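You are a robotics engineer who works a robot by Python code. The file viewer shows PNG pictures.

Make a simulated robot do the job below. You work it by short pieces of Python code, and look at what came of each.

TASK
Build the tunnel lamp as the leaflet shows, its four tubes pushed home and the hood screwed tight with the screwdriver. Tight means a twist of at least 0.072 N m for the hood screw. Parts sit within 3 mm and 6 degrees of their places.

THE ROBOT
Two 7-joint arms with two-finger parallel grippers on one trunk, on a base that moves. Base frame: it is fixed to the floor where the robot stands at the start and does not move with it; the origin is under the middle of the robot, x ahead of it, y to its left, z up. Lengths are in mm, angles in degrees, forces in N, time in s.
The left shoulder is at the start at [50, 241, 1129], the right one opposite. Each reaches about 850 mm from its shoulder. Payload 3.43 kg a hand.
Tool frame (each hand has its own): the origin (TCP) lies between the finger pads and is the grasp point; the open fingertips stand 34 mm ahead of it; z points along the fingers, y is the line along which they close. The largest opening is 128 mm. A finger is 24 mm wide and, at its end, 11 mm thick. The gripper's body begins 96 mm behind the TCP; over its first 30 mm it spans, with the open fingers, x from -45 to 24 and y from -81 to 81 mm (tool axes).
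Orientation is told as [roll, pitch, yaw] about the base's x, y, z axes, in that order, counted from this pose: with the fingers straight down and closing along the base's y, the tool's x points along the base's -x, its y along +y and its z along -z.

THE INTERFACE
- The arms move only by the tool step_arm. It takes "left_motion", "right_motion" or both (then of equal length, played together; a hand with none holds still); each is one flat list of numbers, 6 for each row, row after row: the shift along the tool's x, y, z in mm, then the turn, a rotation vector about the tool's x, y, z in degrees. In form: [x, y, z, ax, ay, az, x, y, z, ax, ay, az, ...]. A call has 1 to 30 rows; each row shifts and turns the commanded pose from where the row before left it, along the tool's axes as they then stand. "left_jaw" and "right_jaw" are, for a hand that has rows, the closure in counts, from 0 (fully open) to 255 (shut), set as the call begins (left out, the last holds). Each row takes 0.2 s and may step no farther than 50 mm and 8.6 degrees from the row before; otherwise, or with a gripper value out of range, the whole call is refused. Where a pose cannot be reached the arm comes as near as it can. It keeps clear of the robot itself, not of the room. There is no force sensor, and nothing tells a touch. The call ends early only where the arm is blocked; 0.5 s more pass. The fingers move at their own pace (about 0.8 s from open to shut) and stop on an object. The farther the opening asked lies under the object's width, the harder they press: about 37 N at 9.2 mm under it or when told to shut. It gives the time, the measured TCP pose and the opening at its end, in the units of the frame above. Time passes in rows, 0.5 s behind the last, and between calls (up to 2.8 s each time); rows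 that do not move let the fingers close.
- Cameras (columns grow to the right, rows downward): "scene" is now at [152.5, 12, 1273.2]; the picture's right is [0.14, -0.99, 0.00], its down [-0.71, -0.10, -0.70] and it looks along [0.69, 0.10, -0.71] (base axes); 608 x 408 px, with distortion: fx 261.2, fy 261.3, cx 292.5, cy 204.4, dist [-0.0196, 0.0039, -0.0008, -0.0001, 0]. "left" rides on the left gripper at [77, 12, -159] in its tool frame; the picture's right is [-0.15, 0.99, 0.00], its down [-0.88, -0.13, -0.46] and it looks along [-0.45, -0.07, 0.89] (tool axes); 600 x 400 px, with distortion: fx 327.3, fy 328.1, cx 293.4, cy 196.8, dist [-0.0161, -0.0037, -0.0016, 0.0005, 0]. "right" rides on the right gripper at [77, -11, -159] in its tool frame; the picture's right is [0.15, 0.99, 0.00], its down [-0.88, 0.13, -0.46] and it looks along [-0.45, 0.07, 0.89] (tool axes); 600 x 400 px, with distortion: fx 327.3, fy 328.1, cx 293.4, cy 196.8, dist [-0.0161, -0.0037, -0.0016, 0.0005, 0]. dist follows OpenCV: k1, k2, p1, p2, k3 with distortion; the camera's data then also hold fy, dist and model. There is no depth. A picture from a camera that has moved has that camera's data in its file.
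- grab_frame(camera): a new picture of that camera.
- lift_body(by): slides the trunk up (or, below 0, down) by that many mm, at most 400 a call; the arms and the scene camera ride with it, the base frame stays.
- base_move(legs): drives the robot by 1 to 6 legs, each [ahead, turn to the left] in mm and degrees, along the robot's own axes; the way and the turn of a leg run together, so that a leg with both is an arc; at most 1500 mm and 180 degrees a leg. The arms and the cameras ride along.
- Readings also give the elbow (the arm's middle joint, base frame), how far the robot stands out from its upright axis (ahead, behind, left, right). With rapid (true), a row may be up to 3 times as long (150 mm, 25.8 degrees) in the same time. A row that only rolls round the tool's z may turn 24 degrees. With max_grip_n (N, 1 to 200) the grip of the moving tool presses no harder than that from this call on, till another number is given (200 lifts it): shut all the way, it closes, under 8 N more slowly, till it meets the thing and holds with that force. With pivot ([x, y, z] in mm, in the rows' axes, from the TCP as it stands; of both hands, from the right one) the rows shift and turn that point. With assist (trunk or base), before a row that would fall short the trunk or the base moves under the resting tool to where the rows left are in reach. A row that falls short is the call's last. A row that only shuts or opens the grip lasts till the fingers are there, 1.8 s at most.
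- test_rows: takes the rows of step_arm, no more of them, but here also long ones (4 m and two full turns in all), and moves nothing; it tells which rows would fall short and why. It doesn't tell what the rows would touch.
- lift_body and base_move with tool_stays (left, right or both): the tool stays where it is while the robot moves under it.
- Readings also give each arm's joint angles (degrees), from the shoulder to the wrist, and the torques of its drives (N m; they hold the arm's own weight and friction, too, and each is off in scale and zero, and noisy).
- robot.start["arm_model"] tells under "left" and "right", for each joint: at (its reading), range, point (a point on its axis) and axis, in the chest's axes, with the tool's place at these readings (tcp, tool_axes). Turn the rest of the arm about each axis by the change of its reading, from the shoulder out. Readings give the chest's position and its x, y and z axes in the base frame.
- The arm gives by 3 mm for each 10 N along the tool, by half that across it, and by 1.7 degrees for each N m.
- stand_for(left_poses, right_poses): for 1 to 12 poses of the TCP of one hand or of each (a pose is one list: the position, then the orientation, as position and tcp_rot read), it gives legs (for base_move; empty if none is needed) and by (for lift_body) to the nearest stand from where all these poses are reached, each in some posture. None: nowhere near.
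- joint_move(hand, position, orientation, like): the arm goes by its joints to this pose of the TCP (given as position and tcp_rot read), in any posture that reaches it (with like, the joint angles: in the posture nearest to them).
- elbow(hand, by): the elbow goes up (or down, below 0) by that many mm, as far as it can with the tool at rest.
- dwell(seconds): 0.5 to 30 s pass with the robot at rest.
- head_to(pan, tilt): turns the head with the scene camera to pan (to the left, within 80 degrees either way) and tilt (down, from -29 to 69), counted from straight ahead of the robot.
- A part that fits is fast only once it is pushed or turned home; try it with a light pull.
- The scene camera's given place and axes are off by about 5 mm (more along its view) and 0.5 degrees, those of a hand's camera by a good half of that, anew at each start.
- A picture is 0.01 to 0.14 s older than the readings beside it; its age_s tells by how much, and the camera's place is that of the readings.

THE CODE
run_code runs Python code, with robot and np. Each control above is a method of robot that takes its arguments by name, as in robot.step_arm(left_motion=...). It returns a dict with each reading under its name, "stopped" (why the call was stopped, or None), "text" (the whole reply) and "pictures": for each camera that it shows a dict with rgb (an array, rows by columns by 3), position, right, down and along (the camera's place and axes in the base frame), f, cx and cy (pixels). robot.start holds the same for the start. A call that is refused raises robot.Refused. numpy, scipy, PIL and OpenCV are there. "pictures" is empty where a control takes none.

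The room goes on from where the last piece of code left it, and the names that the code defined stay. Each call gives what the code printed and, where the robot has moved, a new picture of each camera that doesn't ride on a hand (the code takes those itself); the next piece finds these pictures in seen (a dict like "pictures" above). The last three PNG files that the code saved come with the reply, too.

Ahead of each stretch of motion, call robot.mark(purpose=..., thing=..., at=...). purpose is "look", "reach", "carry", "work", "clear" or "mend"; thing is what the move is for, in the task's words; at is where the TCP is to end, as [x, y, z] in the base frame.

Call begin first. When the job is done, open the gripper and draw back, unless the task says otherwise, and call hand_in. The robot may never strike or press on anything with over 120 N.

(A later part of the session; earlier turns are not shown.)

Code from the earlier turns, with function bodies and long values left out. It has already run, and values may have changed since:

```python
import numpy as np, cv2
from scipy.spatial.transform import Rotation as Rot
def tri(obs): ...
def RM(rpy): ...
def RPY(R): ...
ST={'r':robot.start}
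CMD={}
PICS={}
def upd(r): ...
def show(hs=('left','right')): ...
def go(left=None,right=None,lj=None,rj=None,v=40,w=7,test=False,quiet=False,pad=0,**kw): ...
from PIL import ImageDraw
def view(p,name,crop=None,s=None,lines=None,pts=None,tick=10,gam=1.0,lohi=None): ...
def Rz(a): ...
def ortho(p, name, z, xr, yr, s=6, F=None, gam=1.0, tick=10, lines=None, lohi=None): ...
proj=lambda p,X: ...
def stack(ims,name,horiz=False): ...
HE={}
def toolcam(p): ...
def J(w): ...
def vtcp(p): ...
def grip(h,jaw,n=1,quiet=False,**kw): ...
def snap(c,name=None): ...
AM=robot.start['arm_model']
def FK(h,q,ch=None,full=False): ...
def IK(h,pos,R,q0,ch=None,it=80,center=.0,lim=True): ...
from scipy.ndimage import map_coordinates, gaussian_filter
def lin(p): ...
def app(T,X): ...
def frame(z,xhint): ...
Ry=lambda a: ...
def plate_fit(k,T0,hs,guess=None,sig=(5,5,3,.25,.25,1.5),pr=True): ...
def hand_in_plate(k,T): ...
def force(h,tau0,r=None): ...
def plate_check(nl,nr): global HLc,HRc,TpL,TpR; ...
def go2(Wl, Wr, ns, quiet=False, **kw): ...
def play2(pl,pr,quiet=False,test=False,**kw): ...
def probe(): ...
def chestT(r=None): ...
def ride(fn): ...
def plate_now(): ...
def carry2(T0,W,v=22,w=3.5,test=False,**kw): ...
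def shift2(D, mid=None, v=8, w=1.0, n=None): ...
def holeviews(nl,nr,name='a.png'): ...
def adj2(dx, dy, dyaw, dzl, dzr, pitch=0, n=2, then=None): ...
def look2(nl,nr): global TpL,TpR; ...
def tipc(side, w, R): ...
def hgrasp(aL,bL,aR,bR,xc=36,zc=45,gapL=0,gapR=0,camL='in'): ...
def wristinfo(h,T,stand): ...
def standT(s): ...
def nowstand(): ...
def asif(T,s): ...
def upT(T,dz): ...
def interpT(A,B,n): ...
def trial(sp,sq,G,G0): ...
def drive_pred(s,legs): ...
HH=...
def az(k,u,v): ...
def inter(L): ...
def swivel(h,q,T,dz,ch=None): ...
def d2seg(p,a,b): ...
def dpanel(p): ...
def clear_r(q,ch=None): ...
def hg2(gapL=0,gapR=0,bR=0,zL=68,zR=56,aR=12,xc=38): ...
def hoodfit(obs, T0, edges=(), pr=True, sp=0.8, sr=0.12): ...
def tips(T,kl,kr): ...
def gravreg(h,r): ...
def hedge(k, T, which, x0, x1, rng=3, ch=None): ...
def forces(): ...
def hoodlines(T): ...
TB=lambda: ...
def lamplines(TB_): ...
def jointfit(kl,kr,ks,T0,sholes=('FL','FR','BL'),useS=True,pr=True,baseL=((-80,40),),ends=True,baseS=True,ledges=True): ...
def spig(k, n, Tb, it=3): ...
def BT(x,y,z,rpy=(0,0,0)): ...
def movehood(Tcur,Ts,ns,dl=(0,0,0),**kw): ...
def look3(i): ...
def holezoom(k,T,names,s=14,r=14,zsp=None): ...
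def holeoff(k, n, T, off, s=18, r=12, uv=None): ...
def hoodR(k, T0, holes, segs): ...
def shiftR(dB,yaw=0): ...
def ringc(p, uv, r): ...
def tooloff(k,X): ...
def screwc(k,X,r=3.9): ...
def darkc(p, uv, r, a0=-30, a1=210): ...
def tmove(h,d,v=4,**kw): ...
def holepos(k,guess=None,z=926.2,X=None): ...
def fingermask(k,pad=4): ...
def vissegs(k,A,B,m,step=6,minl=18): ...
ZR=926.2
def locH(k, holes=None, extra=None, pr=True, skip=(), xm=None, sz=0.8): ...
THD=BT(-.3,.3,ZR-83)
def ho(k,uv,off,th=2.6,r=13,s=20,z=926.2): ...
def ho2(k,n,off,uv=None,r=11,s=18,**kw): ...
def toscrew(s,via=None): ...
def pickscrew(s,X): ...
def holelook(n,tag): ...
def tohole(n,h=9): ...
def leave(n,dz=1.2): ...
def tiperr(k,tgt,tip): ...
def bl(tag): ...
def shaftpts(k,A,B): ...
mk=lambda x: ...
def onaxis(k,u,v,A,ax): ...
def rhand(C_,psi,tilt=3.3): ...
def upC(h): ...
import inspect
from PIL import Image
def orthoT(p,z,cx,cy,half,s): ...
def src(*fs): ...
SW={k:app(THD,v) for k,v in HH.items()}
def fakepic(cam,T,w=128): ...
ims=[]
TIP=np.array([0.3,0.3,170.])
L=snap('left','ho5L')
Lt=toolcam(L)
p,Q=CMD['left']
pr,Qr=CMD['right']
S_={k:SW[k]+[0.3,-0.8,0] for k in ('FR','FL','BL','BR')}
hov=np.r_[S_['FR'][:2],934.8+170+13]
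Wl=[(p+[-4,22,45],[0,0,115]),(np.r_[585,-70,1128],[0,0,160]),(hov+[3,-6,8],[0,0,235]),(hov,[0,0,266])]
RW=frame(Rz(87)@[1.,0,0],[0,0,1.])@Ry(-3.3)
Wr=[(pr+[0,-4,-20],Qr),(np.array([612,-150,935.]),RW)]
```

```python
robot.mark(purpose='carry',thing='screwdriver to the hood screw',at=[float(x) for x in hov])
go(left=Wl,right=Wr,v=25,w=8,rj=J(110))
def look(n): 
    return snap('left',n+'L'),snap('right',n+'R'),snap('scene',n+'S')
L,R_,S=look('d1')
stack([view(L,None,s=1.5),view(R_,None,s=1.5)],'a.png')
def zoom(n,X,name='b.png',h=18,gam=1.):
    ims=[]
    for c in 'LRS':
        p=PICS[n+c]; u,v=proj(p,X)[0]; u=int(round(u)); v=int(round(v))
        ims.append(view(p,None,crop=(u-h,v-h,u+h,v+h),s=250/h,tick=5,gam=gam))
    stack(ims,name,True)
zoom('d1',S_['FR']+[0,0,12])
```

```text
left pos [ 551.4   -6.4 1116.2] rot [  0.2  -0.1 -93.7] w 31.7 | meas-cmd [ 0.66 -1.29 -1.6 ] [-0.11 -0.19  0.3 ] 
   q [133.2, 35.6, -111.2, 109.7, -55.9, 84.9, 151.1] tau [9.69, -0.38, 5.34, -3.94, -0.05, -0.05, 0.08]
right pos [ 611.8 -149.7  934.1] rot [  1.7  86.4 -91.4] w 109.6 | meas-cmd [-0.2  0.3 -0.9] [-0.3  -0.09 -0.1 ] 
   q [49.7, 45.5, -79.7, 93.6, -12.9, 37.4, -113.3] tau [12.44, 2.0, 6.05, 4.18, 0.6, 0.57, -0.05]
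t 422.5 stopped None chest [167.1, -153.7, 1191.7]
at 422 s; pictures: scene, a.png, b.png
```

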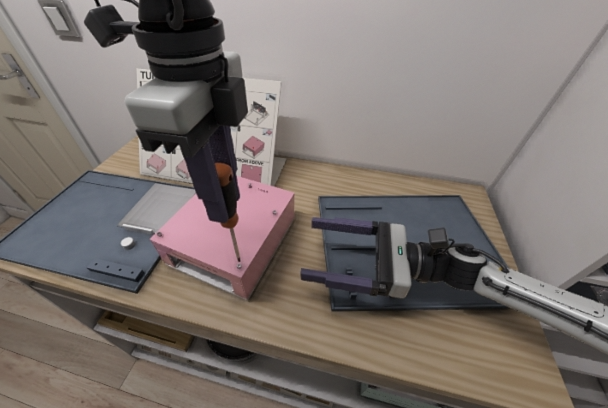

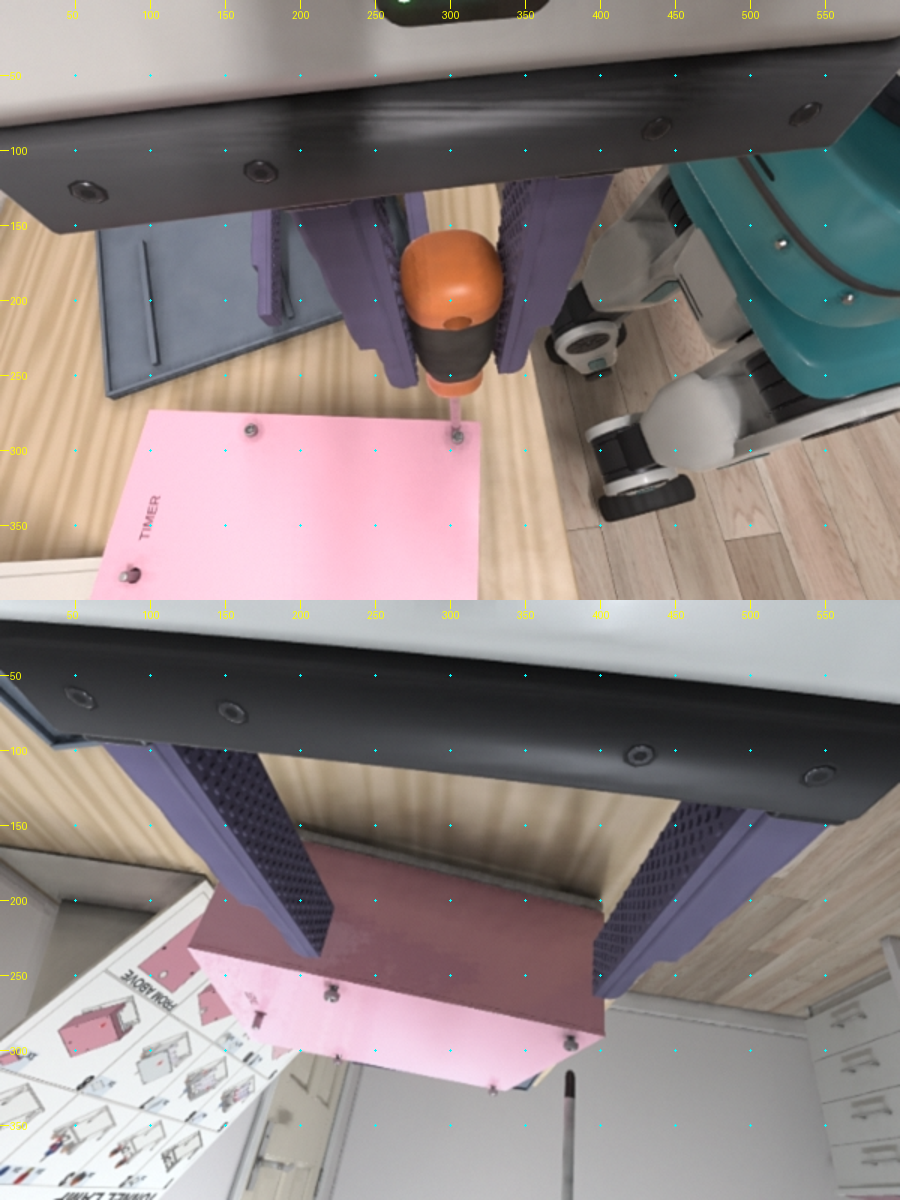

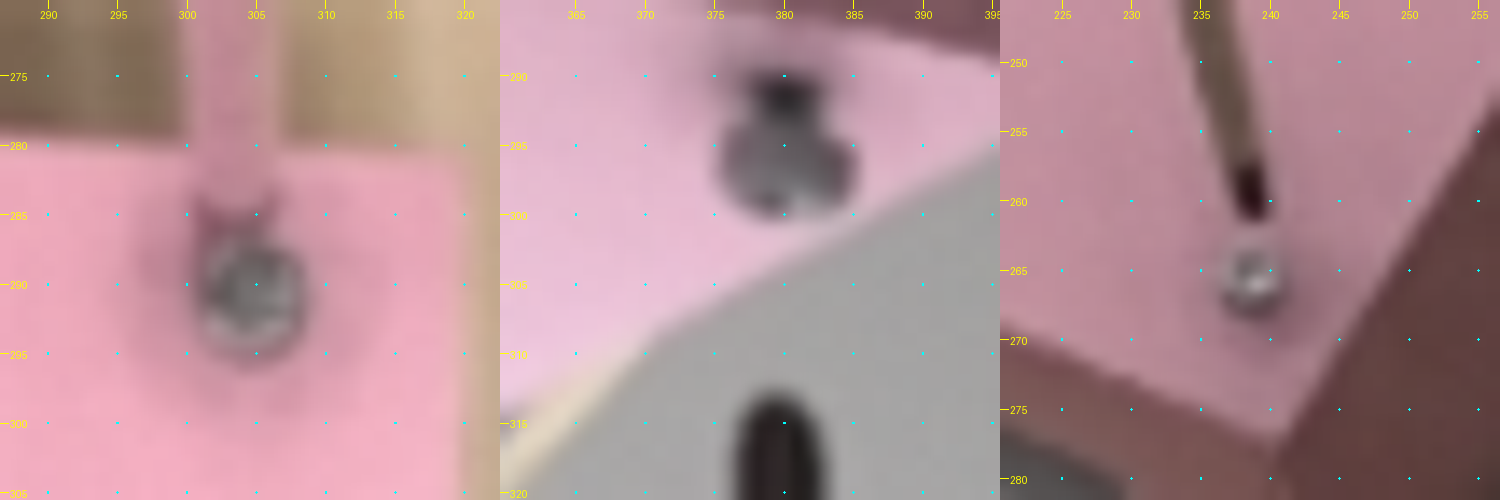

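```python
def reltri(n,X,head,tip):
    obs=[]
    for c in head:
        p=PICS[n+c]; uv=proj(p,X)[0]+np.array(tip[c])-head[c]; obs.append((p,uv[0],uv[1])); print(c,'pred head',proj(p,X)[0].round(1),'seen',head[c])
    Y,e=tri(obs); return (Y-X).round(2),e
X=S_['FR']+[0,0,8.6]
print(reltri('d1',X,{'L':(304.5,290.7),'R':(380.2,299.2),'S':(238.8,265.4)},{'L':(303.6,284.3),'R':(379.4,312.7),'S':(238.9,261.3)}))
print('tip model in L',proj(toolcam('d1L'),[[0,0,170],[2.3,0,170],[0,0,157],[3,0,157]]).round(1))
try:
    print(locH('d1L'))
    print(vtcp('d1L')[0],RPY(vtcp('d1L')[1]), app(vtcp('d1L'),TIP), proj(PICS['d1L'],X))
except Exception as e: print(e)
```

```text
L pred head [305.1 288.8] seen (304.5, 290.7)
R pred head [378.3 299.3] seen (380.2, 299.2)
S pred head [239.4 264.7] seen (238.8, 265.4)
(array([ 0.35, -2.82, 12.99]), [array([-0.1,  0.8]), array([0.3, 0.6]), array([0.5, 0.1])])
tip model in L [[304.2 285. ]
 [304.5 287.3]
 [304.1 281.8]
 [304.5 284.9]]
locH [-1.19, -1.06, -0.66, -0.03, 0.06, 0.19] holes [] [('R', 71, -0.01, 0.15), ('F', 35, -0.02, 0.19), ('B', 40, 0.01, 0.31)]
[-1.19 -1.06 -0.66 -0.03  0.06  0.19]
[ 549.81   -7.58 1115.73] [  0.06  -0.03 -93.46] [550.3   -7.39 945.73] [[304.04 290.05]]
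at 422 s; pictures: none, as the robot has not moved
```

```python
F0=forces(); print(F0.round(1))
p,Q=CMD['left']
robot.mark(purpose='work',thing='hood screw (front right)',at=[550.4,-2.3,1101])
go(left=[(p+[-0.4,2.8,-10],Q)],v=5)
look('d2'); zoom('d2',X+[0,0,1],h=14); print(forces().round(1))
```

```text
[[-0.2  0.3 -0.5]
 [-0.2 -0.9 -1. ]]
left pos [ 550.9   -2.9 1106.7] rot [  0.2   0.  -93.7] w 31.7 | meas-cmd [ 0.56 -0.59 -1.1 ] [-0.01 -0.2   0.3 ] 
   q [132.5, 36.4, -111.9, 110.9, -57.1, 84.0, 151.1] tau [9.05, -0.22, 5.4, -3.85, -0.08, -0.05, 0.08]
t 423.7 stopped None chest [167.0, -153.7, 1191.7]
[[-0.3  0.3  0.2]
 [-0.8 -1.4 -1. ]]
at 424 s; pictures: scene, b.png
```

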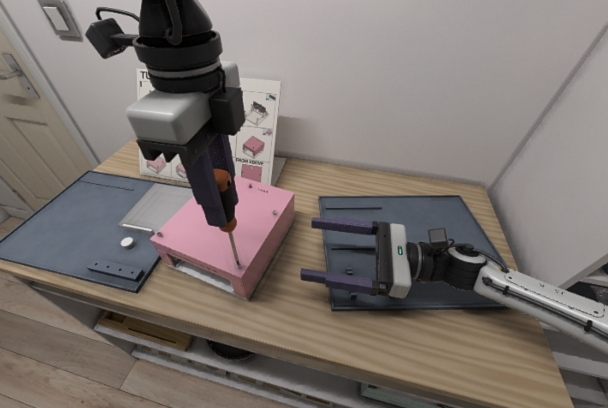

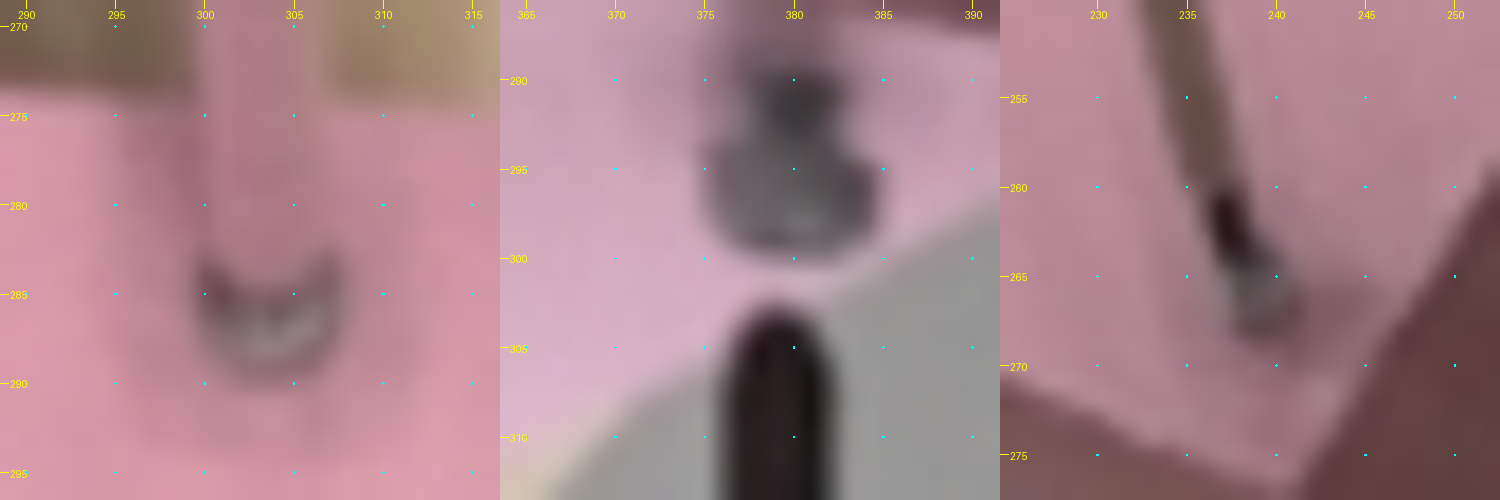

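```python
p,Q=CMD['left']
go(left=[(p+[-0.3,0,-7.0],Q)],v=3.5)
look('d3'); zoom('d3',X+[0,0,1],h=14); print(forces().round(1))
print(locH('d3L')); print(app(vtcp('d3L'),TIP))
```

```text
left pos [ 547.6   -5.1 1101. ] rot [  0.5   0.1 -93.6] w 31.7 | meas-cmd [-2.44 -2.79  0.2 ] [ 0.07 -0.51  0.4 ] 
   q [132.1, 36.2, -112.1, 111.7, -57.8, 83.1, 151.9] tau [8.01, -0.8, 4.77, -3.75, 0.19, 0.05, -0.01]
t 425.0 stopped None chest [166.9, -153.6, 1191.7]
[[ 0.6  0.3  2.1]
 [-0.4 -0.3 -0.9]]
locH [0.63, 0.01, -0.26, -0.0, 0.0, 0.49] holes [] [('R', 73, -0.01, 0.2), ('F', 36, -0.05, 0.46), ('B', 42, 0.01, 0.24)]
[ 0.63  0.01 -0.26 -0.    0.    0.49]
[549.84  -5.04 930.75]
at 425 s; pictures: scene, b.png
```

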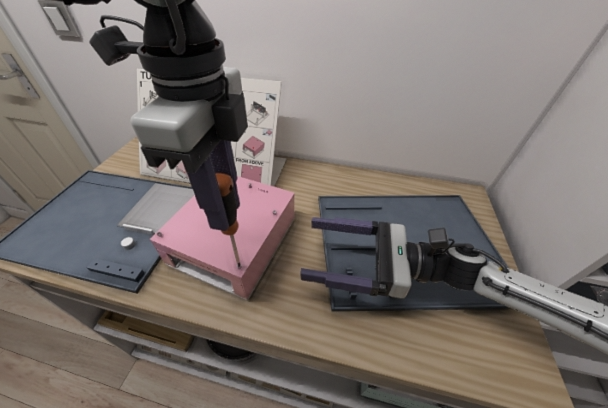

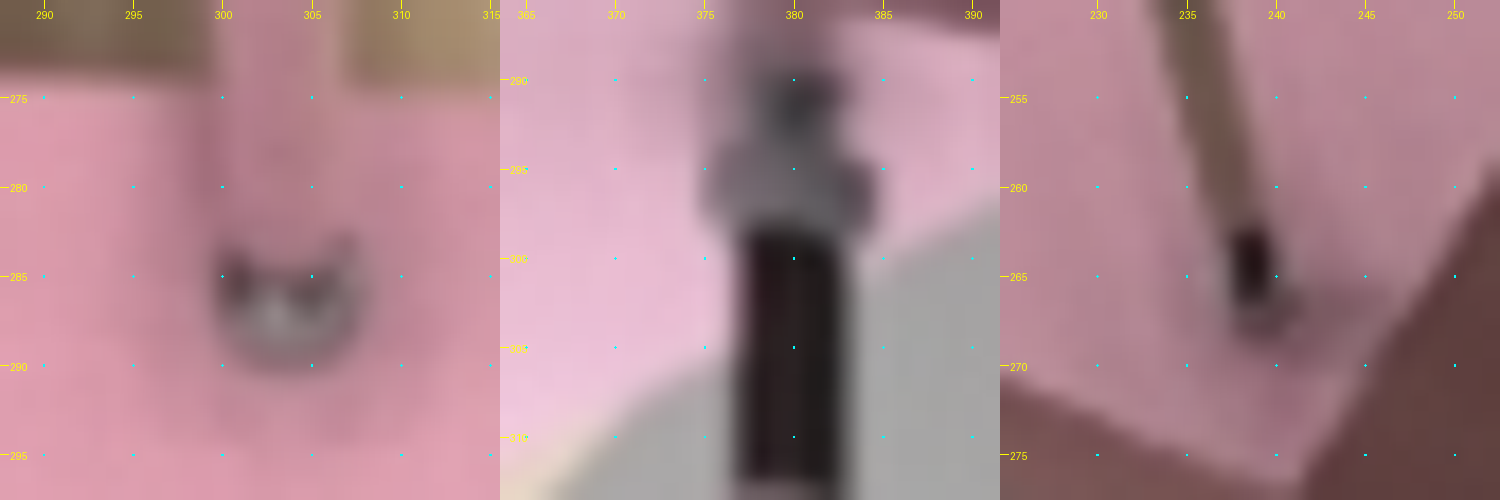

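```python
def rollrows(deg,step=22.):
    n=int(np.ceil(abs(deg)/step))
    if n>=4:
        n+=1; sp=np.ones(n); sp[0]=.5; sp[-1]=.5
    else: sp=np.ones(n)
    return [[0,0,0,0,0,float(a)] for a in sp/sp.sum()*deg]
def runrows(rows,h='left',test=False,**kw):
    flat=[float(x) for r in rows for x in r]
    if test: print(robot.test_rows(**{h+'_motion':flat})['text']); return
    r=upd(robot.step_arm(**{h+'_motion':flat},**kw)); p,Q=CMD[h]
    for w in rows: p=p+Q@np.array(w[:3],float); Q=Q@Rot.from_rotvec(w[3:],degrees=True).as_matrix()
    CMD[h]=(p,Q)
    if r['stopped']: print('STOPPED',r['text'])
    show((h,)); print('F',forces()[0].round(1)); return r
def bitz(k,X):
    # height of the dark bit's upper end, and its sideways place, from the right camera (relative to the axis through X)
    p=PICS[k]; g=lin(p).mean(2); zz=np.arange(5,34,.05); off=np.arange(-7,7.01,.1)
    d=np.cross([0,0,1.],X-p['position']); d/=np.linalg.norm(d)
    G=(X[None,None]+zz[:,None,None]*np.array([0,0,1.])+off[None,:,None]*d).reshape(-1,3)
    uv=proj(p,G); A=map_coordinates(g,[uv[:,1],uv[:,0]],order=3).reshape(len(zz),len(off))
    return zz,off,A
def sideimg(k,X,z0=-3,z1=32,hw=10,s=16):
    p=PICS[k]; zz=np.arange(z1,z0,-1/s); off=np.arange(-hw,hw,1/s)
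    d=np.cross(X-p['position'],[0,0,1.]); d/=np.linalg.norm(d)
    G=(X[None,None]+zz[:,None,None]*np.array([0,0,1.])+off[None,:,None]*d).reshape(-1,3)
    uv=proj(p,G).astype(np.float32).reshape(len(zz),len(off),2)
    im=Image.fromarray(cv2.remap(p['rgb'],uv[...,0],uv[...,1],cv2.INTER_CUBIC)); dr=ImageDraw.Draw(im)
    for z in range(int(np.ceil(z0)),int(z1)):
        V=(z1-z)*s; dr.line([(0,V),(14 if z%5==0 else 6,V)],fill=(255,255,0))
        if z%5==0: dr.text((16,V-5),str(z),fill=(255,255,0)); dr.line([(hw*s-3,V),(hw*s+3,V)],fill=(0,255,255))
    dr.text((60,2),k,fill=(255,0,0)); return im
rows=[[0,0,1.5,0,0,0]]+rollrows(270)
runrows(rows,test=True); runrows(rows)
look('d4')
XR=S_['FR']+[-1.5,0,0]
stack([sideimg(k,XR) for k in ('d1R','d2R','d3R','d4R')],'a.png',True); zoom('d4',X,h=14)
```

```text
every row is in reach
left pos [ 549.4   -4.1 1100.7] rot [ 0.  -0.4 -3.4] w 31.7 | meas-cmd [-0.64 -1.79  1.4 ] [-0.03 -0.4   0.6 ] 
   q [104.8, 38.6, -80.1, 111.6, -72.1, 103.1, -108.6] tau [8.17, -0.57, 4.55, -1.26, 0.21, 0.0, 0.03]
t 428.4 stopped None chest [168.0, -155.1, 1195.0]
F [0.9 0.3 5.9]
at 428 s; pictures: scene, a.png, b.png
```

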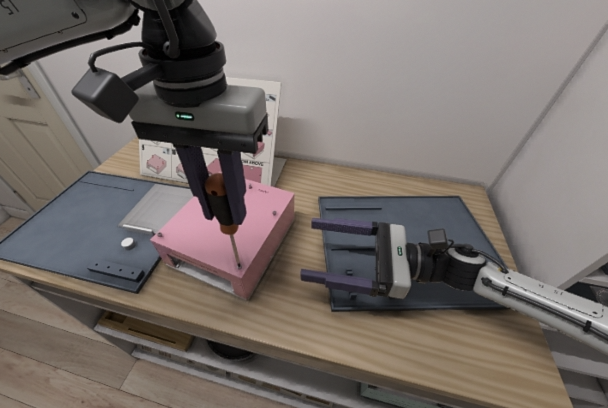

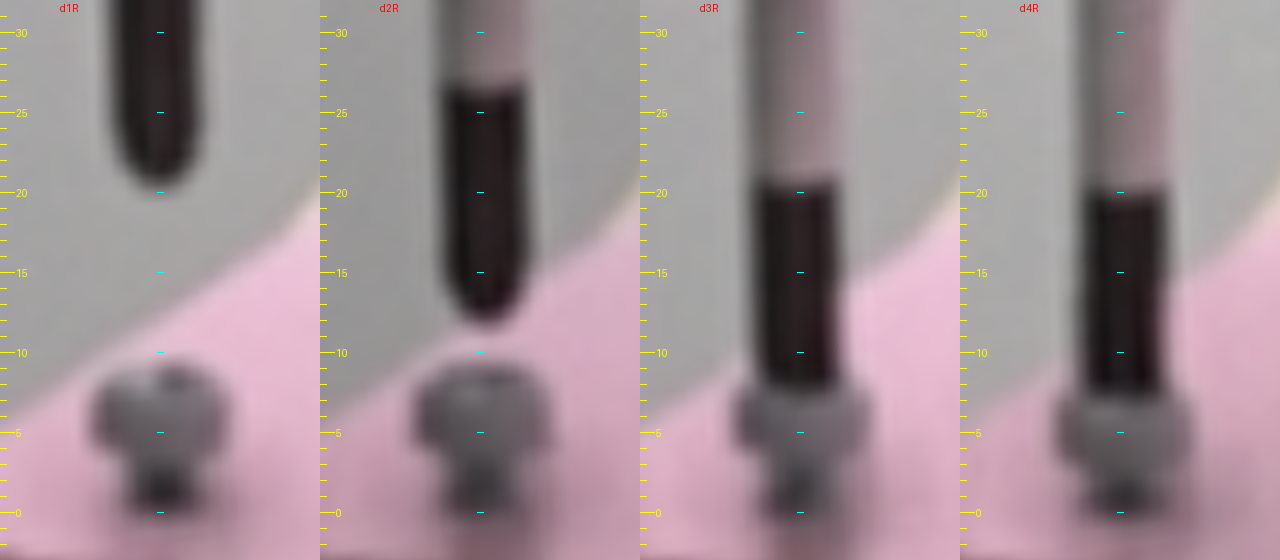

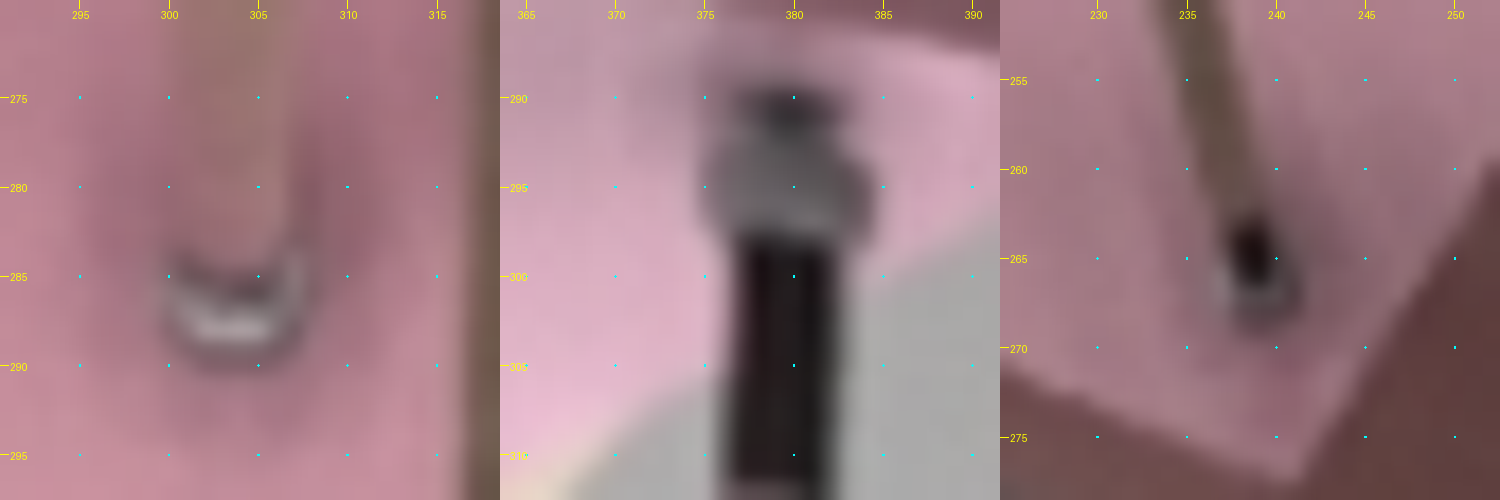

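```python
def bitm(k,X,zr=(12,34),pr=False):
    # (upper end of dark bit above the roof, sideways offset of the bit) in the right camera
    p=PICS[k]; g=lin(p).mean(2); zz=np.arange(zr[0]-6,zr[1]+2,.05); off=np.arange(-9,9.01,.1)
    d=np.cross(X-p['position'],[0,0,1.]); d/=np.linalg.norm(d)
    G=(X[None,None]+zz[:,None,None]*np.array([0,0,1.])+off[None,:,None]*d).reshape(-1,3)
    uv=proj(p,G); A=map_coordinates(g,[uv[:,1],uv[:,0]],order=3).reshape(len(zz),len(off))
    B=gaussian_filter(A,(12,8)); 
    i,j=np.unravel_index(np.argmin(gaussian_filter(A,(50,10))[120:]),A[120:].shape); i+=120
    prof=gaussian_filter(A[:,max(j-12,0):j+13].mean(1),8); gr=np.gradient(prof); gr[:i]=0; t=np.argmax(gr)
    w=np.clip(gr[t-25:t+26]-gr[t]*.4,0,None); z=(w*zz[t-25:t+26]).sum()/w.sum()
    row=A[t-140:t-40].mean(0); j=np.argmin(gaussian_filter(row,8)); gl=np.gradient(gaussian_filter(row,3))
    a=np.argmin(gl[max(j-45,0):j])+max(j-45,0); b=np.argmax(gl[j:j+45])+j
    return round(float(z),2),round(float(off[a]+off[b])/2,2)
for n in ('d1','d2','d3','d4'):
    try: r=locH(n+'R')
    except Exception as e: print('err',e)
    print(n,bitm(n+'R',S_['FR'],zr=(12,40)))
rows=[[0,0,-4,0,0,0],[0,0,-4,0,0,0]]+rollrows(-270)
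runrows(rows)
look('d5'); locH('d5R'); print(bitm('d5R',S_['FR']))
stack([sideimg(k,S_['FR']) for k in ('d2R','d3R','d4R','d5R')],'a.png',True); zoom('d5',X,h=14)
```

```text
locH [1.5, 0.17, -0.31, 0.02, 0.1, 0.1] holes [] [('L', 55, -0.05, 0.47), ('R', 91, 0.09, 0.1), ('F', 24, 0.09, 0.55), ('B', 24, -0.24, 0.57), ('VB', 9, 0.05, 0.17)]
d1 (35.26, -0.55)
locH [1.71, 0.34, -0.34, 0.0, 0.14, 0.17] holes [] [('L', 55, -0.03, 0.44), ('R', 91, 0.1, 0.1), ('F', 24, 0.02, 0.56), ('B', 24, -0.21, 0.5), ('VB', 9, 0.05, 0.27)]
d2 (26.25, 0.1)
locH [1.86, 0.36, -0.28, 0.02, 0.14, 0.2] holes [] [('L', 55, -0.02, 0.43), ('R', 91, 0.11, 0.11), ('F', 24, 0.06, 0.63), ('B', 24, -0.19, 0.54), ('VB', 9, 0.06, 0.27)]
d3 (20.37, -0.4)
locH [1.88, 0.46, -0.33, 0.02, 0.11, 0.2] holes [] [('L', 55, -0.01, 0.43), ('R', 91, 0.08, 0.1), ('F', 24, 0.02, 0.7), ('B', 24, -0.24, 0.46), ('VB', 9, 0.04, 0.27)]
d4 (19.77, 0.1)
left pos [ 549.1   -4.9 1105.2] rot [  0.2   0.1 -93.7] w 31.7 | meas-cmd [-0.94 -2.59 -2.1 ] [ 0.09 -0.21  0.3 ] 
   q [136.0, 34.7, -116.3, 110.9, -54.7, 81.0, 149.7] tau [9.48, -0.25, 5.53, -4.07, -0.08, 0.05, 0.0]
t 432.0 stopped None chest [169.3, -154.2, 1191.8]
F [-0.1  0.  -1.3]
locH [1.53, 0.03, -0.25, 0.01, 0.14, 0.14] holes [] [('L', 55, -0.02, 0.44), ('R', 91, 0.1, 0.11), ('F', 24, 0.01, 0.67), ('B', 24, -0.16, 0.49), ('VB', 9, 0.09, 0.21)]
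(25.26, -0.15)
at 432 s; pictures: scene, a.png, b.png
```

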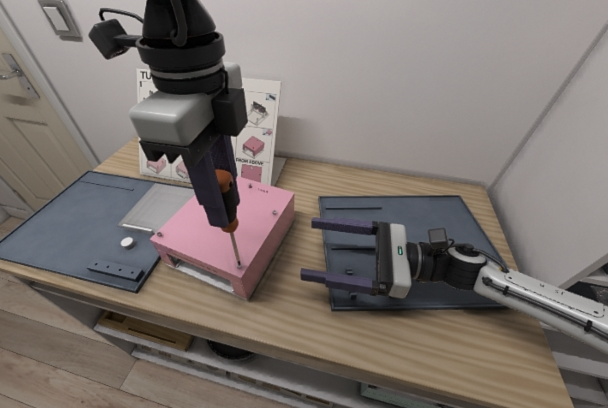

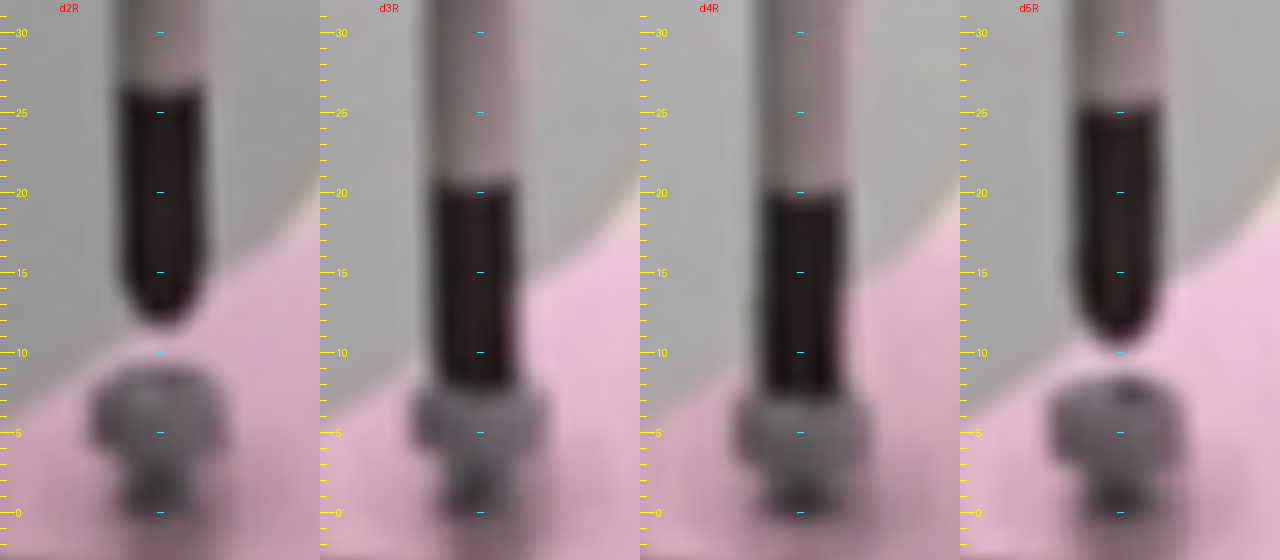

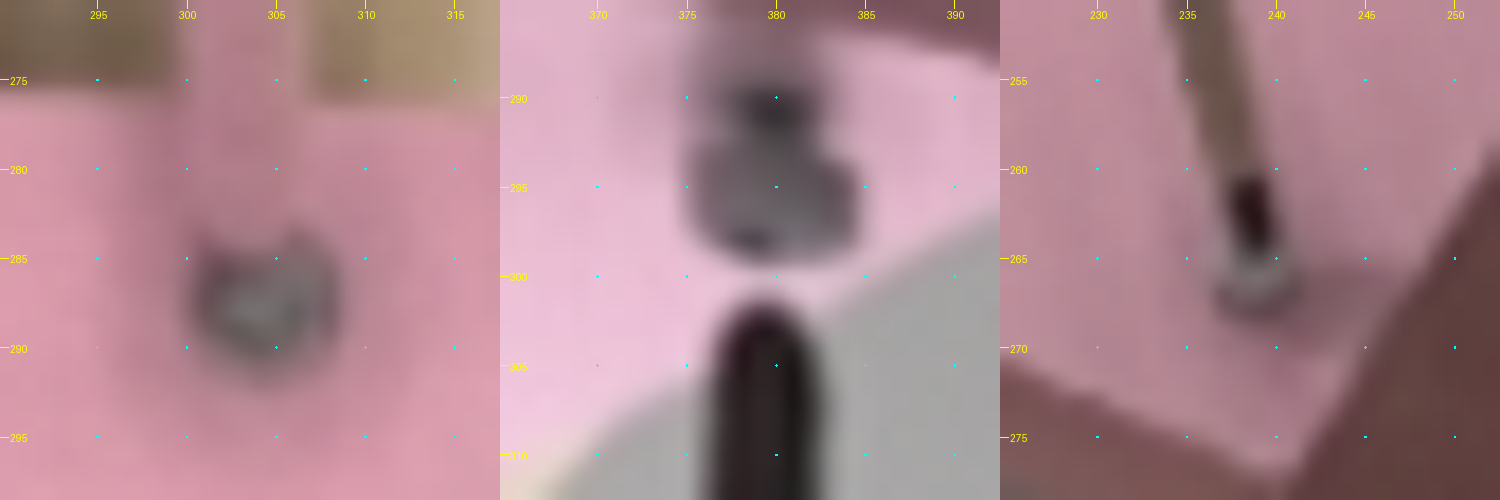

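```python
def headuv(k,X):
    # centre of the screw head in the left picture from its outer arc (the part away from the shaft)
    p=PICS[k]; g=lin(p); ch=g[...,0]-0*g[...,1]; uv=proj(p,X)[0]; rp=4.2*p['f']/((X-p['position'])@p['along'])
    ang=np.radians(np.arange(-25,206,8)); best=None
    for du in np.arange(-4,4.01,.2):
        for dv in np.arange(-4,4.01,.2):
            c=uv+[du,dv]
            o=map_coordinates(ch,[c[1]+(rp+.7)*np.sin(ang),c[0]+(rp+.7)*np.cos(ang)],order=1); i=map_coordinates(ch,[c[1]+(rp-.7)*np.sin(ang),c[0]+(rp-.7)*np.cos(ang)],order=1)
            s=np.mean(o-i)
            if best is None or s>best[0]: best=(s,c)
    return best[1].round(1)
for k in ('d1L','d2L','d3L','d4L','d5L'): print(k,headuv(k,X))
NP=[5]
def lk(X0):
    NP[0]+=1; n='d%d'%NP[0]; look(n); locH(n+'R',pr=False); z,o=bitm(n+'R',X0); hu=headuv(n+'L',X0+[0,0,max(4.5,min(z-12,8.6))])
    print(n,'bit z',z,'side',o,'head in L',hu); return n,z,o,hu
p,Q=CMD['left']
go(left=[(p+[-0.2,0.8,-8.4],Q)],v=4.2); print('F',forces()[0].round(1))
n,z,o,hu=lk(S_['FR'])
if z<20.4:
    runrows(rollrows(270)); n2,z,o,hu=lk(S_['FR'])
    stack([sideimg(k+'R',S_['FR']) for k in ('d4',n,n2)],'a.png',True)
else: zoom(n,X,h=14)
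```

```text
d1L [304.6 291.9]
d2L [303.6 286. ]
d3L [303.6 286.5]
d4L [303.8 286.6]
d5L [304.4 287.1]
left pos [ 548.6   -4.1 1100.2] rot [  0.3   0.  -93.8] w 31.7 | meas-cmd [-1.24 -2.59  1.3 ] [-0.02 -0.3   0.2 ] 
   q [136.5, 34.5, -117.8, 111.7, -54.8, 79.5, 149.4] tau [6.58, -1.77, 3.49, -2.83, -0.05, -0.12, 0.07]
t 433.0 stopped None chest [168.9, -154.4, 1192.1]
F [-0.4  0.3  7.3]
d6 bit z 19.82 side -0.35 head in L [303.9 286.1]
left pos [ 549.5   -3.9 1099.8] rot [ 0.  -0.4 -3.5] w 31.7 | meas-cmd [-0.34 -2.39  0.9 ] [-0.03 -0.4   0.5 ] 
   q [107.5, 39.0, -83.0, 111.7, -70.8, 101.1, -109.3] tau [8.27, -0.59, 4.89, -1.82, 0.12, 0.32, 0.03]
t 436.2 stopped None chest [169.1, -154.4, 1191.6]
F [ 0.8 -0.9  4.3]
d7 bit z 19.17 side -0.05 head in L [303.7 286.6]
at 436 s; pictures: scene, a.png
```

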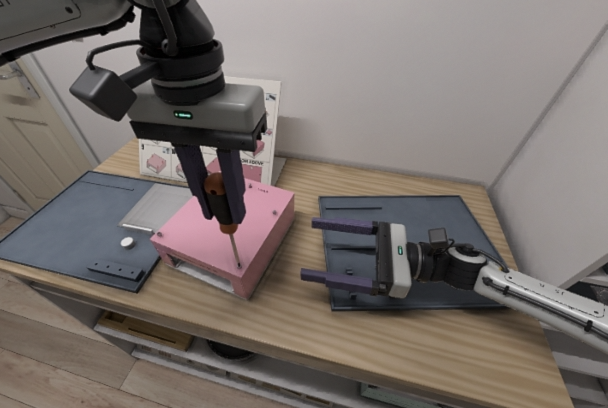

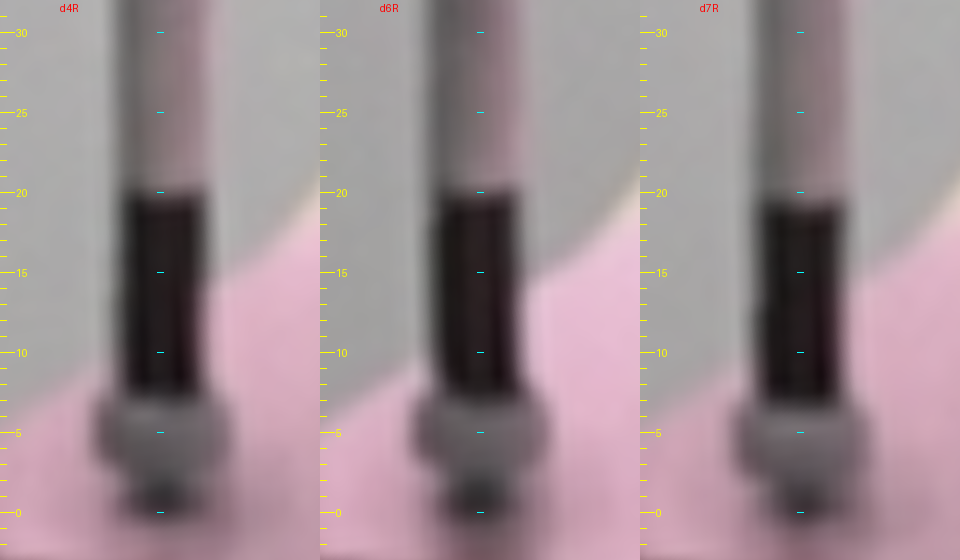

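```python
def reseat(X0,zseat,back=-270,down=8.5,up=8):
    runrows([[0,0,-up/2,0,0,0],[0,0,-up/2,0,0,0]]+rollrows(back))
    n,z,o,hu=lk(X0); e=np.array([hu[1]-(286.3+.24*(z-zseat)),-(hu[0]-303.75)])*1.03
    c=np.where(abs(e)>.6,e*.7,0); print('   offset (tool)',e.round(1),'corr',c.round(1))
    if np.abs(e).max()>3 or not 3.5<z-zseat<8: print('CHECK'); return n,None
    p,Q=CMD['left']; W=[(p+Q@[c[0],c[1],1.5],Q),(p+Q@[c[0],c[1],down],Q)]
    go(left=W,v=4.5,quiet=True); print('F',forces()[0].round(1))
    n,z,o,hu=lk(X0); return n,z
def cycles(X0,zs,N):
    ks=[]
    for i in range(N):
        n,z=reseat(X0,zs); ks.append(n)
        if z is None or z>zs+.5: print('not seated'); break
        runrows(rollrows(270)); n,z2,o,hu=lk(X0); ks.append(n); print('>>> sank',round(z-z2,2),'now',z2)
        if z-z2<.35: print('did not sink as expected'); zs=z2; break
        zs=z2
    stack([sideimg(k+'R',X0,z1=27,s=14) for k in ks[-6:]],'a.png',True)
    return zs
ZS=cycles(S_['FR'],19.17,3)
```

```text
left pos [ 548.9   -4.8 1103.9] rot [  0.2   0.2 -93.7] w 31.7 | meas-cmd [-0.94 -3.29 -3.  ] [ 0.19 -0.21  0.3 ] 
   q [137.8, 34.2, -118.4, 111.3, -53.6, 79.7, 149.0] tau [9.47, -0.88, 5.3, -4.83, 0.03, 0.18, 0.12]
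t 439.9 stopped None chest [169.3, -154.3, 1191.5]
F [ 0.4 -0.2 -2.3]
d8 bit z 23.75 side -1.6 head in L [302.3 286.3]
   offset (tool) [-1.1  1.5] corr [-0.8  1. ]
F [ 0.  -0.1  4.4]
d9 bit z 19.19 side -0.3 head in L [303.8 286.1]
left pos [ 550.3   -4.3 1099.1] rot [ 0.1 -0.3 -3.6] w 31.7 | meas-cmd [-0.52 -1.93  0.7 ] [ 0.08 -0.31  0.4 ] 
   q [107.9, 39.0, -84.1, 111.7, -70.8, 100.4, -109.6] tau [8.71, -0.55, 4.66, -1.4, 0.03, 0.06, -0.02]
t 444.0 stopped None chest [167.0, -154.3, 1193.2]
F [ 0.3 -0.1  5.1]
d10 bit z 18.57 side 0.1 head in L [303.9 286.7]
>>> sank 0.62 now 18.57
left pos [ 550.4   -4.4 1103.4] rot [  0.2   0.1 -93.6] w 31.7 | meas-cmd [-0.42 -2.03 -3.  ] [ 0.09 -0.21  0.4 ] 
   q [138.1, 33.7, -119.1, 110.8, -53.1, 79.3, 148.2] tau [9.27, -1.06, 5.22, -4.56, 0.0, -0.04, 0.1]
t 447.8 stopped None chest [167.4, -153.8, 1190.9]
F [-0.   0.4 -1. ]
d11 bit z 24.09 side -0.25 head in L [303.6 286.8]
   offset (tool) [-0.8  0.2] corr [-0.6  0. ]
F [-0.8  0.1  6.2]
d12 bit z 18.46 side -0.3 head in L [304.  286.2]
left pos [ 549.3   -4.9 1098.3] rot [ 0.2 -0.4 -3.6] w 31.7 | meas-cmd [-1.48 -1.94  0.4 ] [ 0.17 -0.41  0.4 ] 
   q [108.8, 38.7, -85.1, 111.6, -70.4, 100.0, -109.7] tau [8.3, -0.9, 4.41, -1.86, -0.06, -0.32, 0.03]
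t 451.9 stopped None chest [167.7, -153.6, 1193.3]
F [-0.4  1.1  6.5]
d13 bit z 17.96 side -0.0 head in L [303.8 286.5]
>>> sank 0.5 now 17.96
left pos [ 549.2   -3.5 1103.5] rot [  0.2   0.2 -93.8] w 31.7 | meas-cmd [-1.58 -0.54 -2.4 ] [ 0.19 -0.21  0.2 ] 
   q [138.9, 33.3, -120.1, 111.0, -52.7, 78.5, 147.8] tau [9.18, -0.89, 5.05, -4.51, -0.03, 0.02, 0.08]
t 455.6 stopped None chest [168.1, -154.2, 1191.1]
F [-0.   0.2 -0.8]
d14 bit z 23.88 side 0.15 head in L [304.3 286.7]
   offset (tool) [-1.1 -0.6] corr [-0.7  0. ]
F [-0.9  1.4  8. ]
d15 bit z 18.0 side -0.4 head in L [303.9 286.2]
left pos [ 550.    -6.3 1097.4] rot [ 0.4 -0.5 -3.6] w 31.7 | meas-cmd [-0.73 -2.6   0.  ] [ 0.37 -0.53  0.4 ] 
   q [109.6, 38.7, -85.8, 111.8, -70.2, 99.4, -109.5] tau [8.24, -1.16, 4.92, -2.0, 0.12, -0.5, -0.03]
t 459.8 stopped None chest [167.7, -154.3, 1191.4]
F [0.  1.9 5.5]
d16 bit z 17.36 side -0.05 head in L [303.8 286.7]
>>> sank 0.64 now 17.36
at 460 s; pictures: scene, a.png
```

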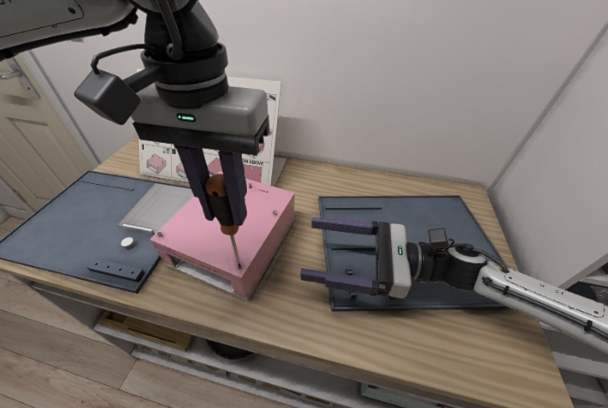

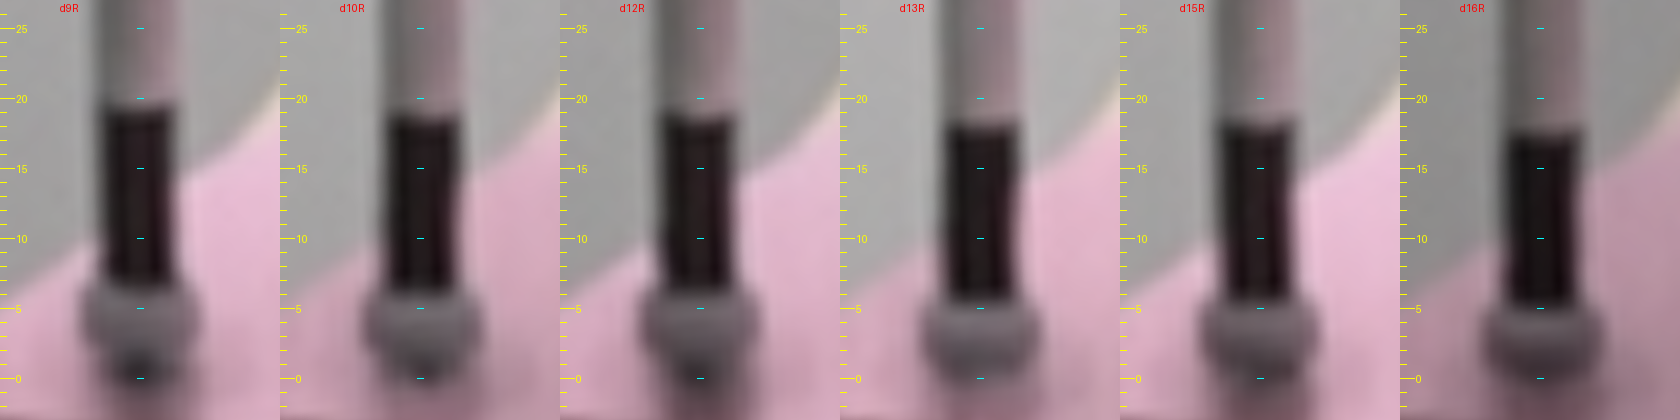

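```python
def holeu(k):
    p=PICS[k]; g=lin(p)[...,0]; g=gaussian_filter(g,1.0); P=orthoT(toolcam(p),-24,8,0,16,6); a=np.asarray(P).astype(float)[...,0]
    return P
def reseat(X0,zseat,back=-270,down=8.5,up=8,extra=(0,0),**kw):
    runrows([[0,0,-up/2,0,0,0],[0,0,-up/2,0,0,0]]+rollrows(back))
    n,z,o,hu=lk(X0); e=np.array([hu[1]-(286.2+.12*(z-zseat)),-(hu[0]-303.9)])*1.03
    c=np.where(abs(e)>.7,e*.7,0)+extra; print('   offset (tool)',e.round(1),'corr',c.round(1))
    if np.abs(e).max()>3 or not 3.5<z-zseat<8: print('CHECK'); return n,None
    p,Q=CMD['left']; W=[(p+Q@[c[0],c[1],1.5],Q),(p+Q@[c[0],c[1],down],Q)]
    go(left=W,v=4.5,quiet=True,**kw); print('F',forces()[0].round(1),'w',ST['r']['left_grip_width'])
    n,z,o,hu=lk(X0); return n,z
def handle(k): return view(PICS[k+'L'],None,crop=(262,150,342,270),s=3.5,tick=20)
n,z=reseat(S_['FR'],17.36,down=8.0,extra=(0.7,0),max_grip_n=8)
ks=[n]
if z is not None and z<17.9:
    for a in (135,):
        runrows(rollrows(a)); n,z,o,hu=lk(S_['FR']); ks.append(n)
stack([handle(k) for k in ['d16']+ks]+[sideimg(k+'R',S_['FR'],z1=27,s=14) for k in ks],'a.png',True)
```

```text
left pos [ 548.1   -4.3 1102.2] rot [  0.1   0.1 -93.8] w 31.7 | meas-cmd [-2.63 -0.6  -3.2 ] [ 0.09 -0.11  0.2 ] 
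   q [139.7, 32.8, -121.2, 111.2, -51.9, 77.7, 147.5] tau [9.26, -0.4, 5.52, -4.97, 0.05, 0.16, -0.03]
t 463.6 stopped None chest [168.1, -154.4, 1191.0]
F [ 0.4 -0.  -2.9]
d17 bit z 21.5 side -1.55 head in L [302.6 287.7]
   offset (tool) [1.  1.3] corr [1.4 0.9]
F [-0.8  0.   4.2] w 31.6
d18 bit z 17.2 side -0.35 head in L [304.2 286.2]
left pos [ 551.2   -5.5 1097.2] rot [ -0.4  -0.1 131.5] w 31.6 | meas-cmd [-0.57 -3.16 -0.2 ] [ 0.34 -0.23  0.5 ] 
   q [123.2, 37.9, -102.0, 111.1, -62.9, 89.6, 20.5] tau [7.87, -0.39, 4.85, -2.69, -0.11, -0.02, 0.01]
t 466.6 stopped None chest [168.6, -154.4, 1189.5]
F [-0.4  0.   4.3]
d19 bit z 17.15 side -0.25 head in L [304.1 285.4]
at 467 s; pictures: scene, a.png
```

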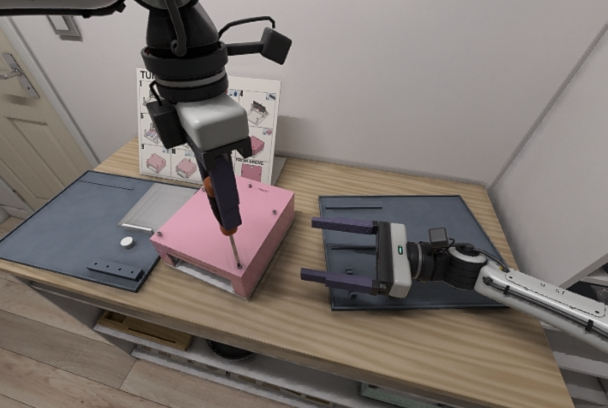

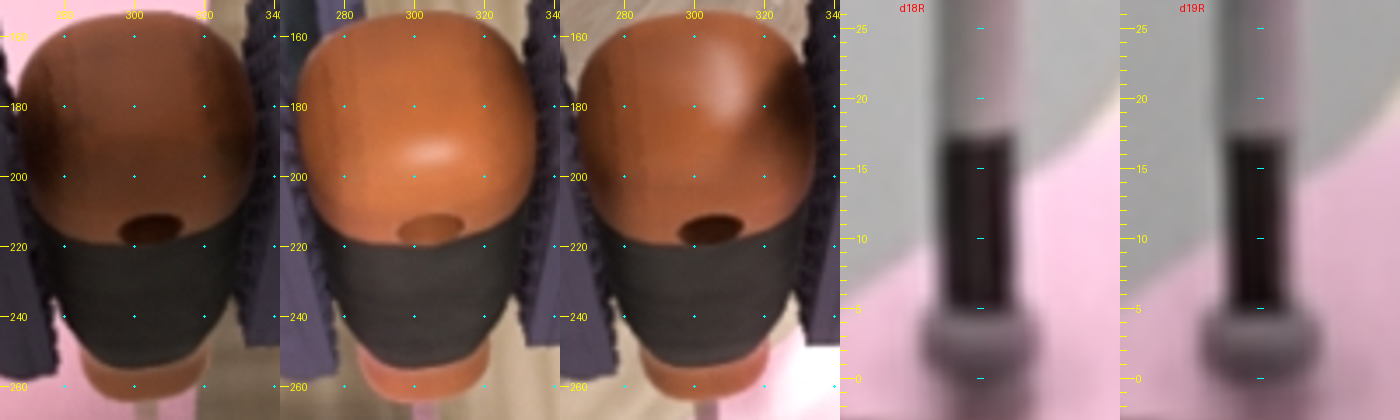

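```python
runrows(rollrows(135)); n,z,o,hu=lk(S_['FR']); ks.append(n)
stack([handle(k) for k in ks]+[sideimg(k+'R',S_['FR'],z1=27,s=14) for k in ks],'a.png',True)
```

```text
left pos [ 550.2   -3.5 1096.3] rot [ 0.1  0.2 -3.7] w 31.6 | meas-cmd [-1.57 -1.16 -1.1 ] [0.11 0.19 0.3 ] 
   q [109.9, 38.8, -86.4, 111.1, -69.5, 99.3, -110.6] tau [9.03, -0.38, 5.55, -2.05, -0.26, -0.05, 0.01]
t 468.5 stopped None chest [168.7, -154.3, 1190.0]
F [-0.9  0.   3. ]
d20 bit z 16.65 side 0.05 head in L [303.9 286.1]
at 468 s; pictures: scene, a.png
```

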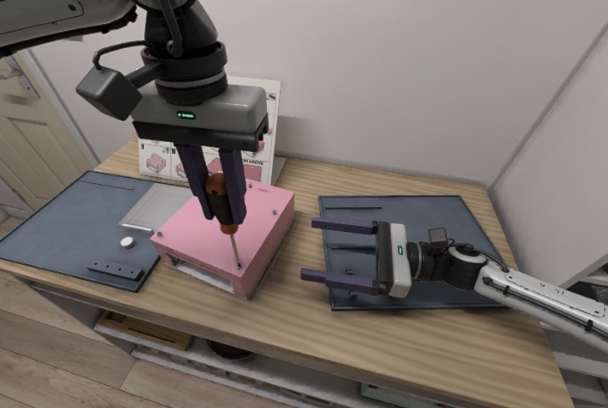

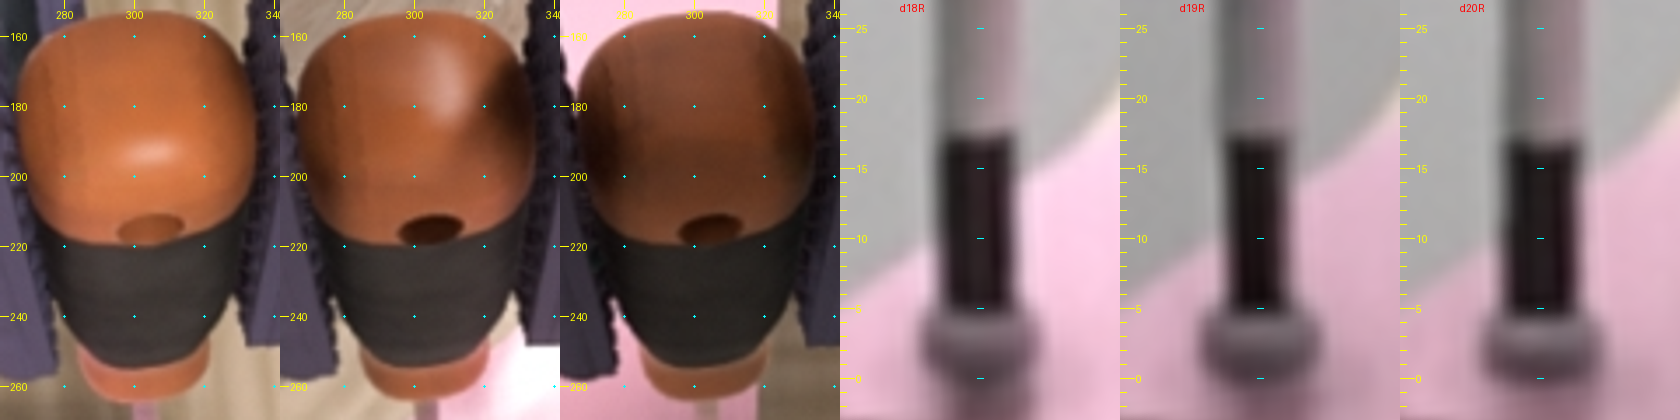

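```python
def holec(k):
    p=PICS[k+'L']; g=lin(p)[...,0]; sub=g[206:219,283:327]; bg=np.median(g[203:208,283:327],0)
    r=gaussian_filter(sub[7:11].mean(0)/gaussian_filter(bg,3),.7); w=np.clip(np.percentile(r,70)*.9-r,0,None)[4:-4]
    return round(float((w*np.arange(287,323)).sum()/w.sum()),1)
print([holec(k) for k in ('d16','d18','d19','d20')])
n,z=reseat(S_['FR'],16.65,down=9.0)
ks=[n]; tot=0
if z is not None and z<17.1:
    for a in (60,30,30,30,30,30,30,30):
        r=runrows(rollrows(a,15)); tot+=a; n,z,o,hu=lk(S_['FR']); ks.append(n); t7=r['left_joint torques'][6]; print('== turned',tot,'tau7',t7,'hole',holec(n),'w',r['left_grip_width'])
        if t7<-.07 or abs(holec(n)-holec(ks[0]))>1.5: break
stack([handle(k) for k in (ks[0],ks[-1])]+[sideimg(k+'R',S_['FR'],z1=27,s=14) for k in ks[-3:]],'a.png',True)
```

```text
[306.2, 310.6, 305.7, 305.8]
left pos [ 550.5   -4.8 1102.5] rot [  0.2   0.2 -94.1] w 31.6 | meas-cmd [-1.27 -2.46 -2.9 ] [ 0.19 -0.21 -0.1 ] 
   q [141.4, 32.1, -123.2, 111.0, -50.7, 76.6, 146.0] tau [9.4, -0.04, 5.41, -5.12, 0.02, 0.21, -0.02]
t 472.1 stopped None chest [169.0, -154.3, 1190.0]
F [ 0.4 -0.2 -3.4]
d21 bit z 22.87 side 0.25 head in L [304.4 286.9]
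   offset (tool) [-0.  -0.5] corr [0. 0.]
F [-0.9  0.4  7.1] w 31.6
d22 bit z 16.68 side -0.3 head in L [304.2 286. ]
left pos [ 550.7   -4.  1096.2] rot [  -0.2    0.2 -153.8] w 31.6 | meas-cmd [-1.07 -1.66 -0.2 ] [ 0.27 -0.09  0.2 ] 
   q [132.4, 35.5, -113.4, 111.3, -57.5, 82.3, 91.2] tau [7.61, -0.7, 4.3, -3.16, -0.14, -0.28, -0.04]
t 474.5 stopped None chest [167.3, -153.1, 1191.5]
F [-1.   0.8  5.2]
d23 bit z 16.58 side -0.3 head in L [304.5 285.5]
== turned 60 tau7 -0.04 hole 306.6 w 31.6
at 475 s; pictures: scene, a.png
```

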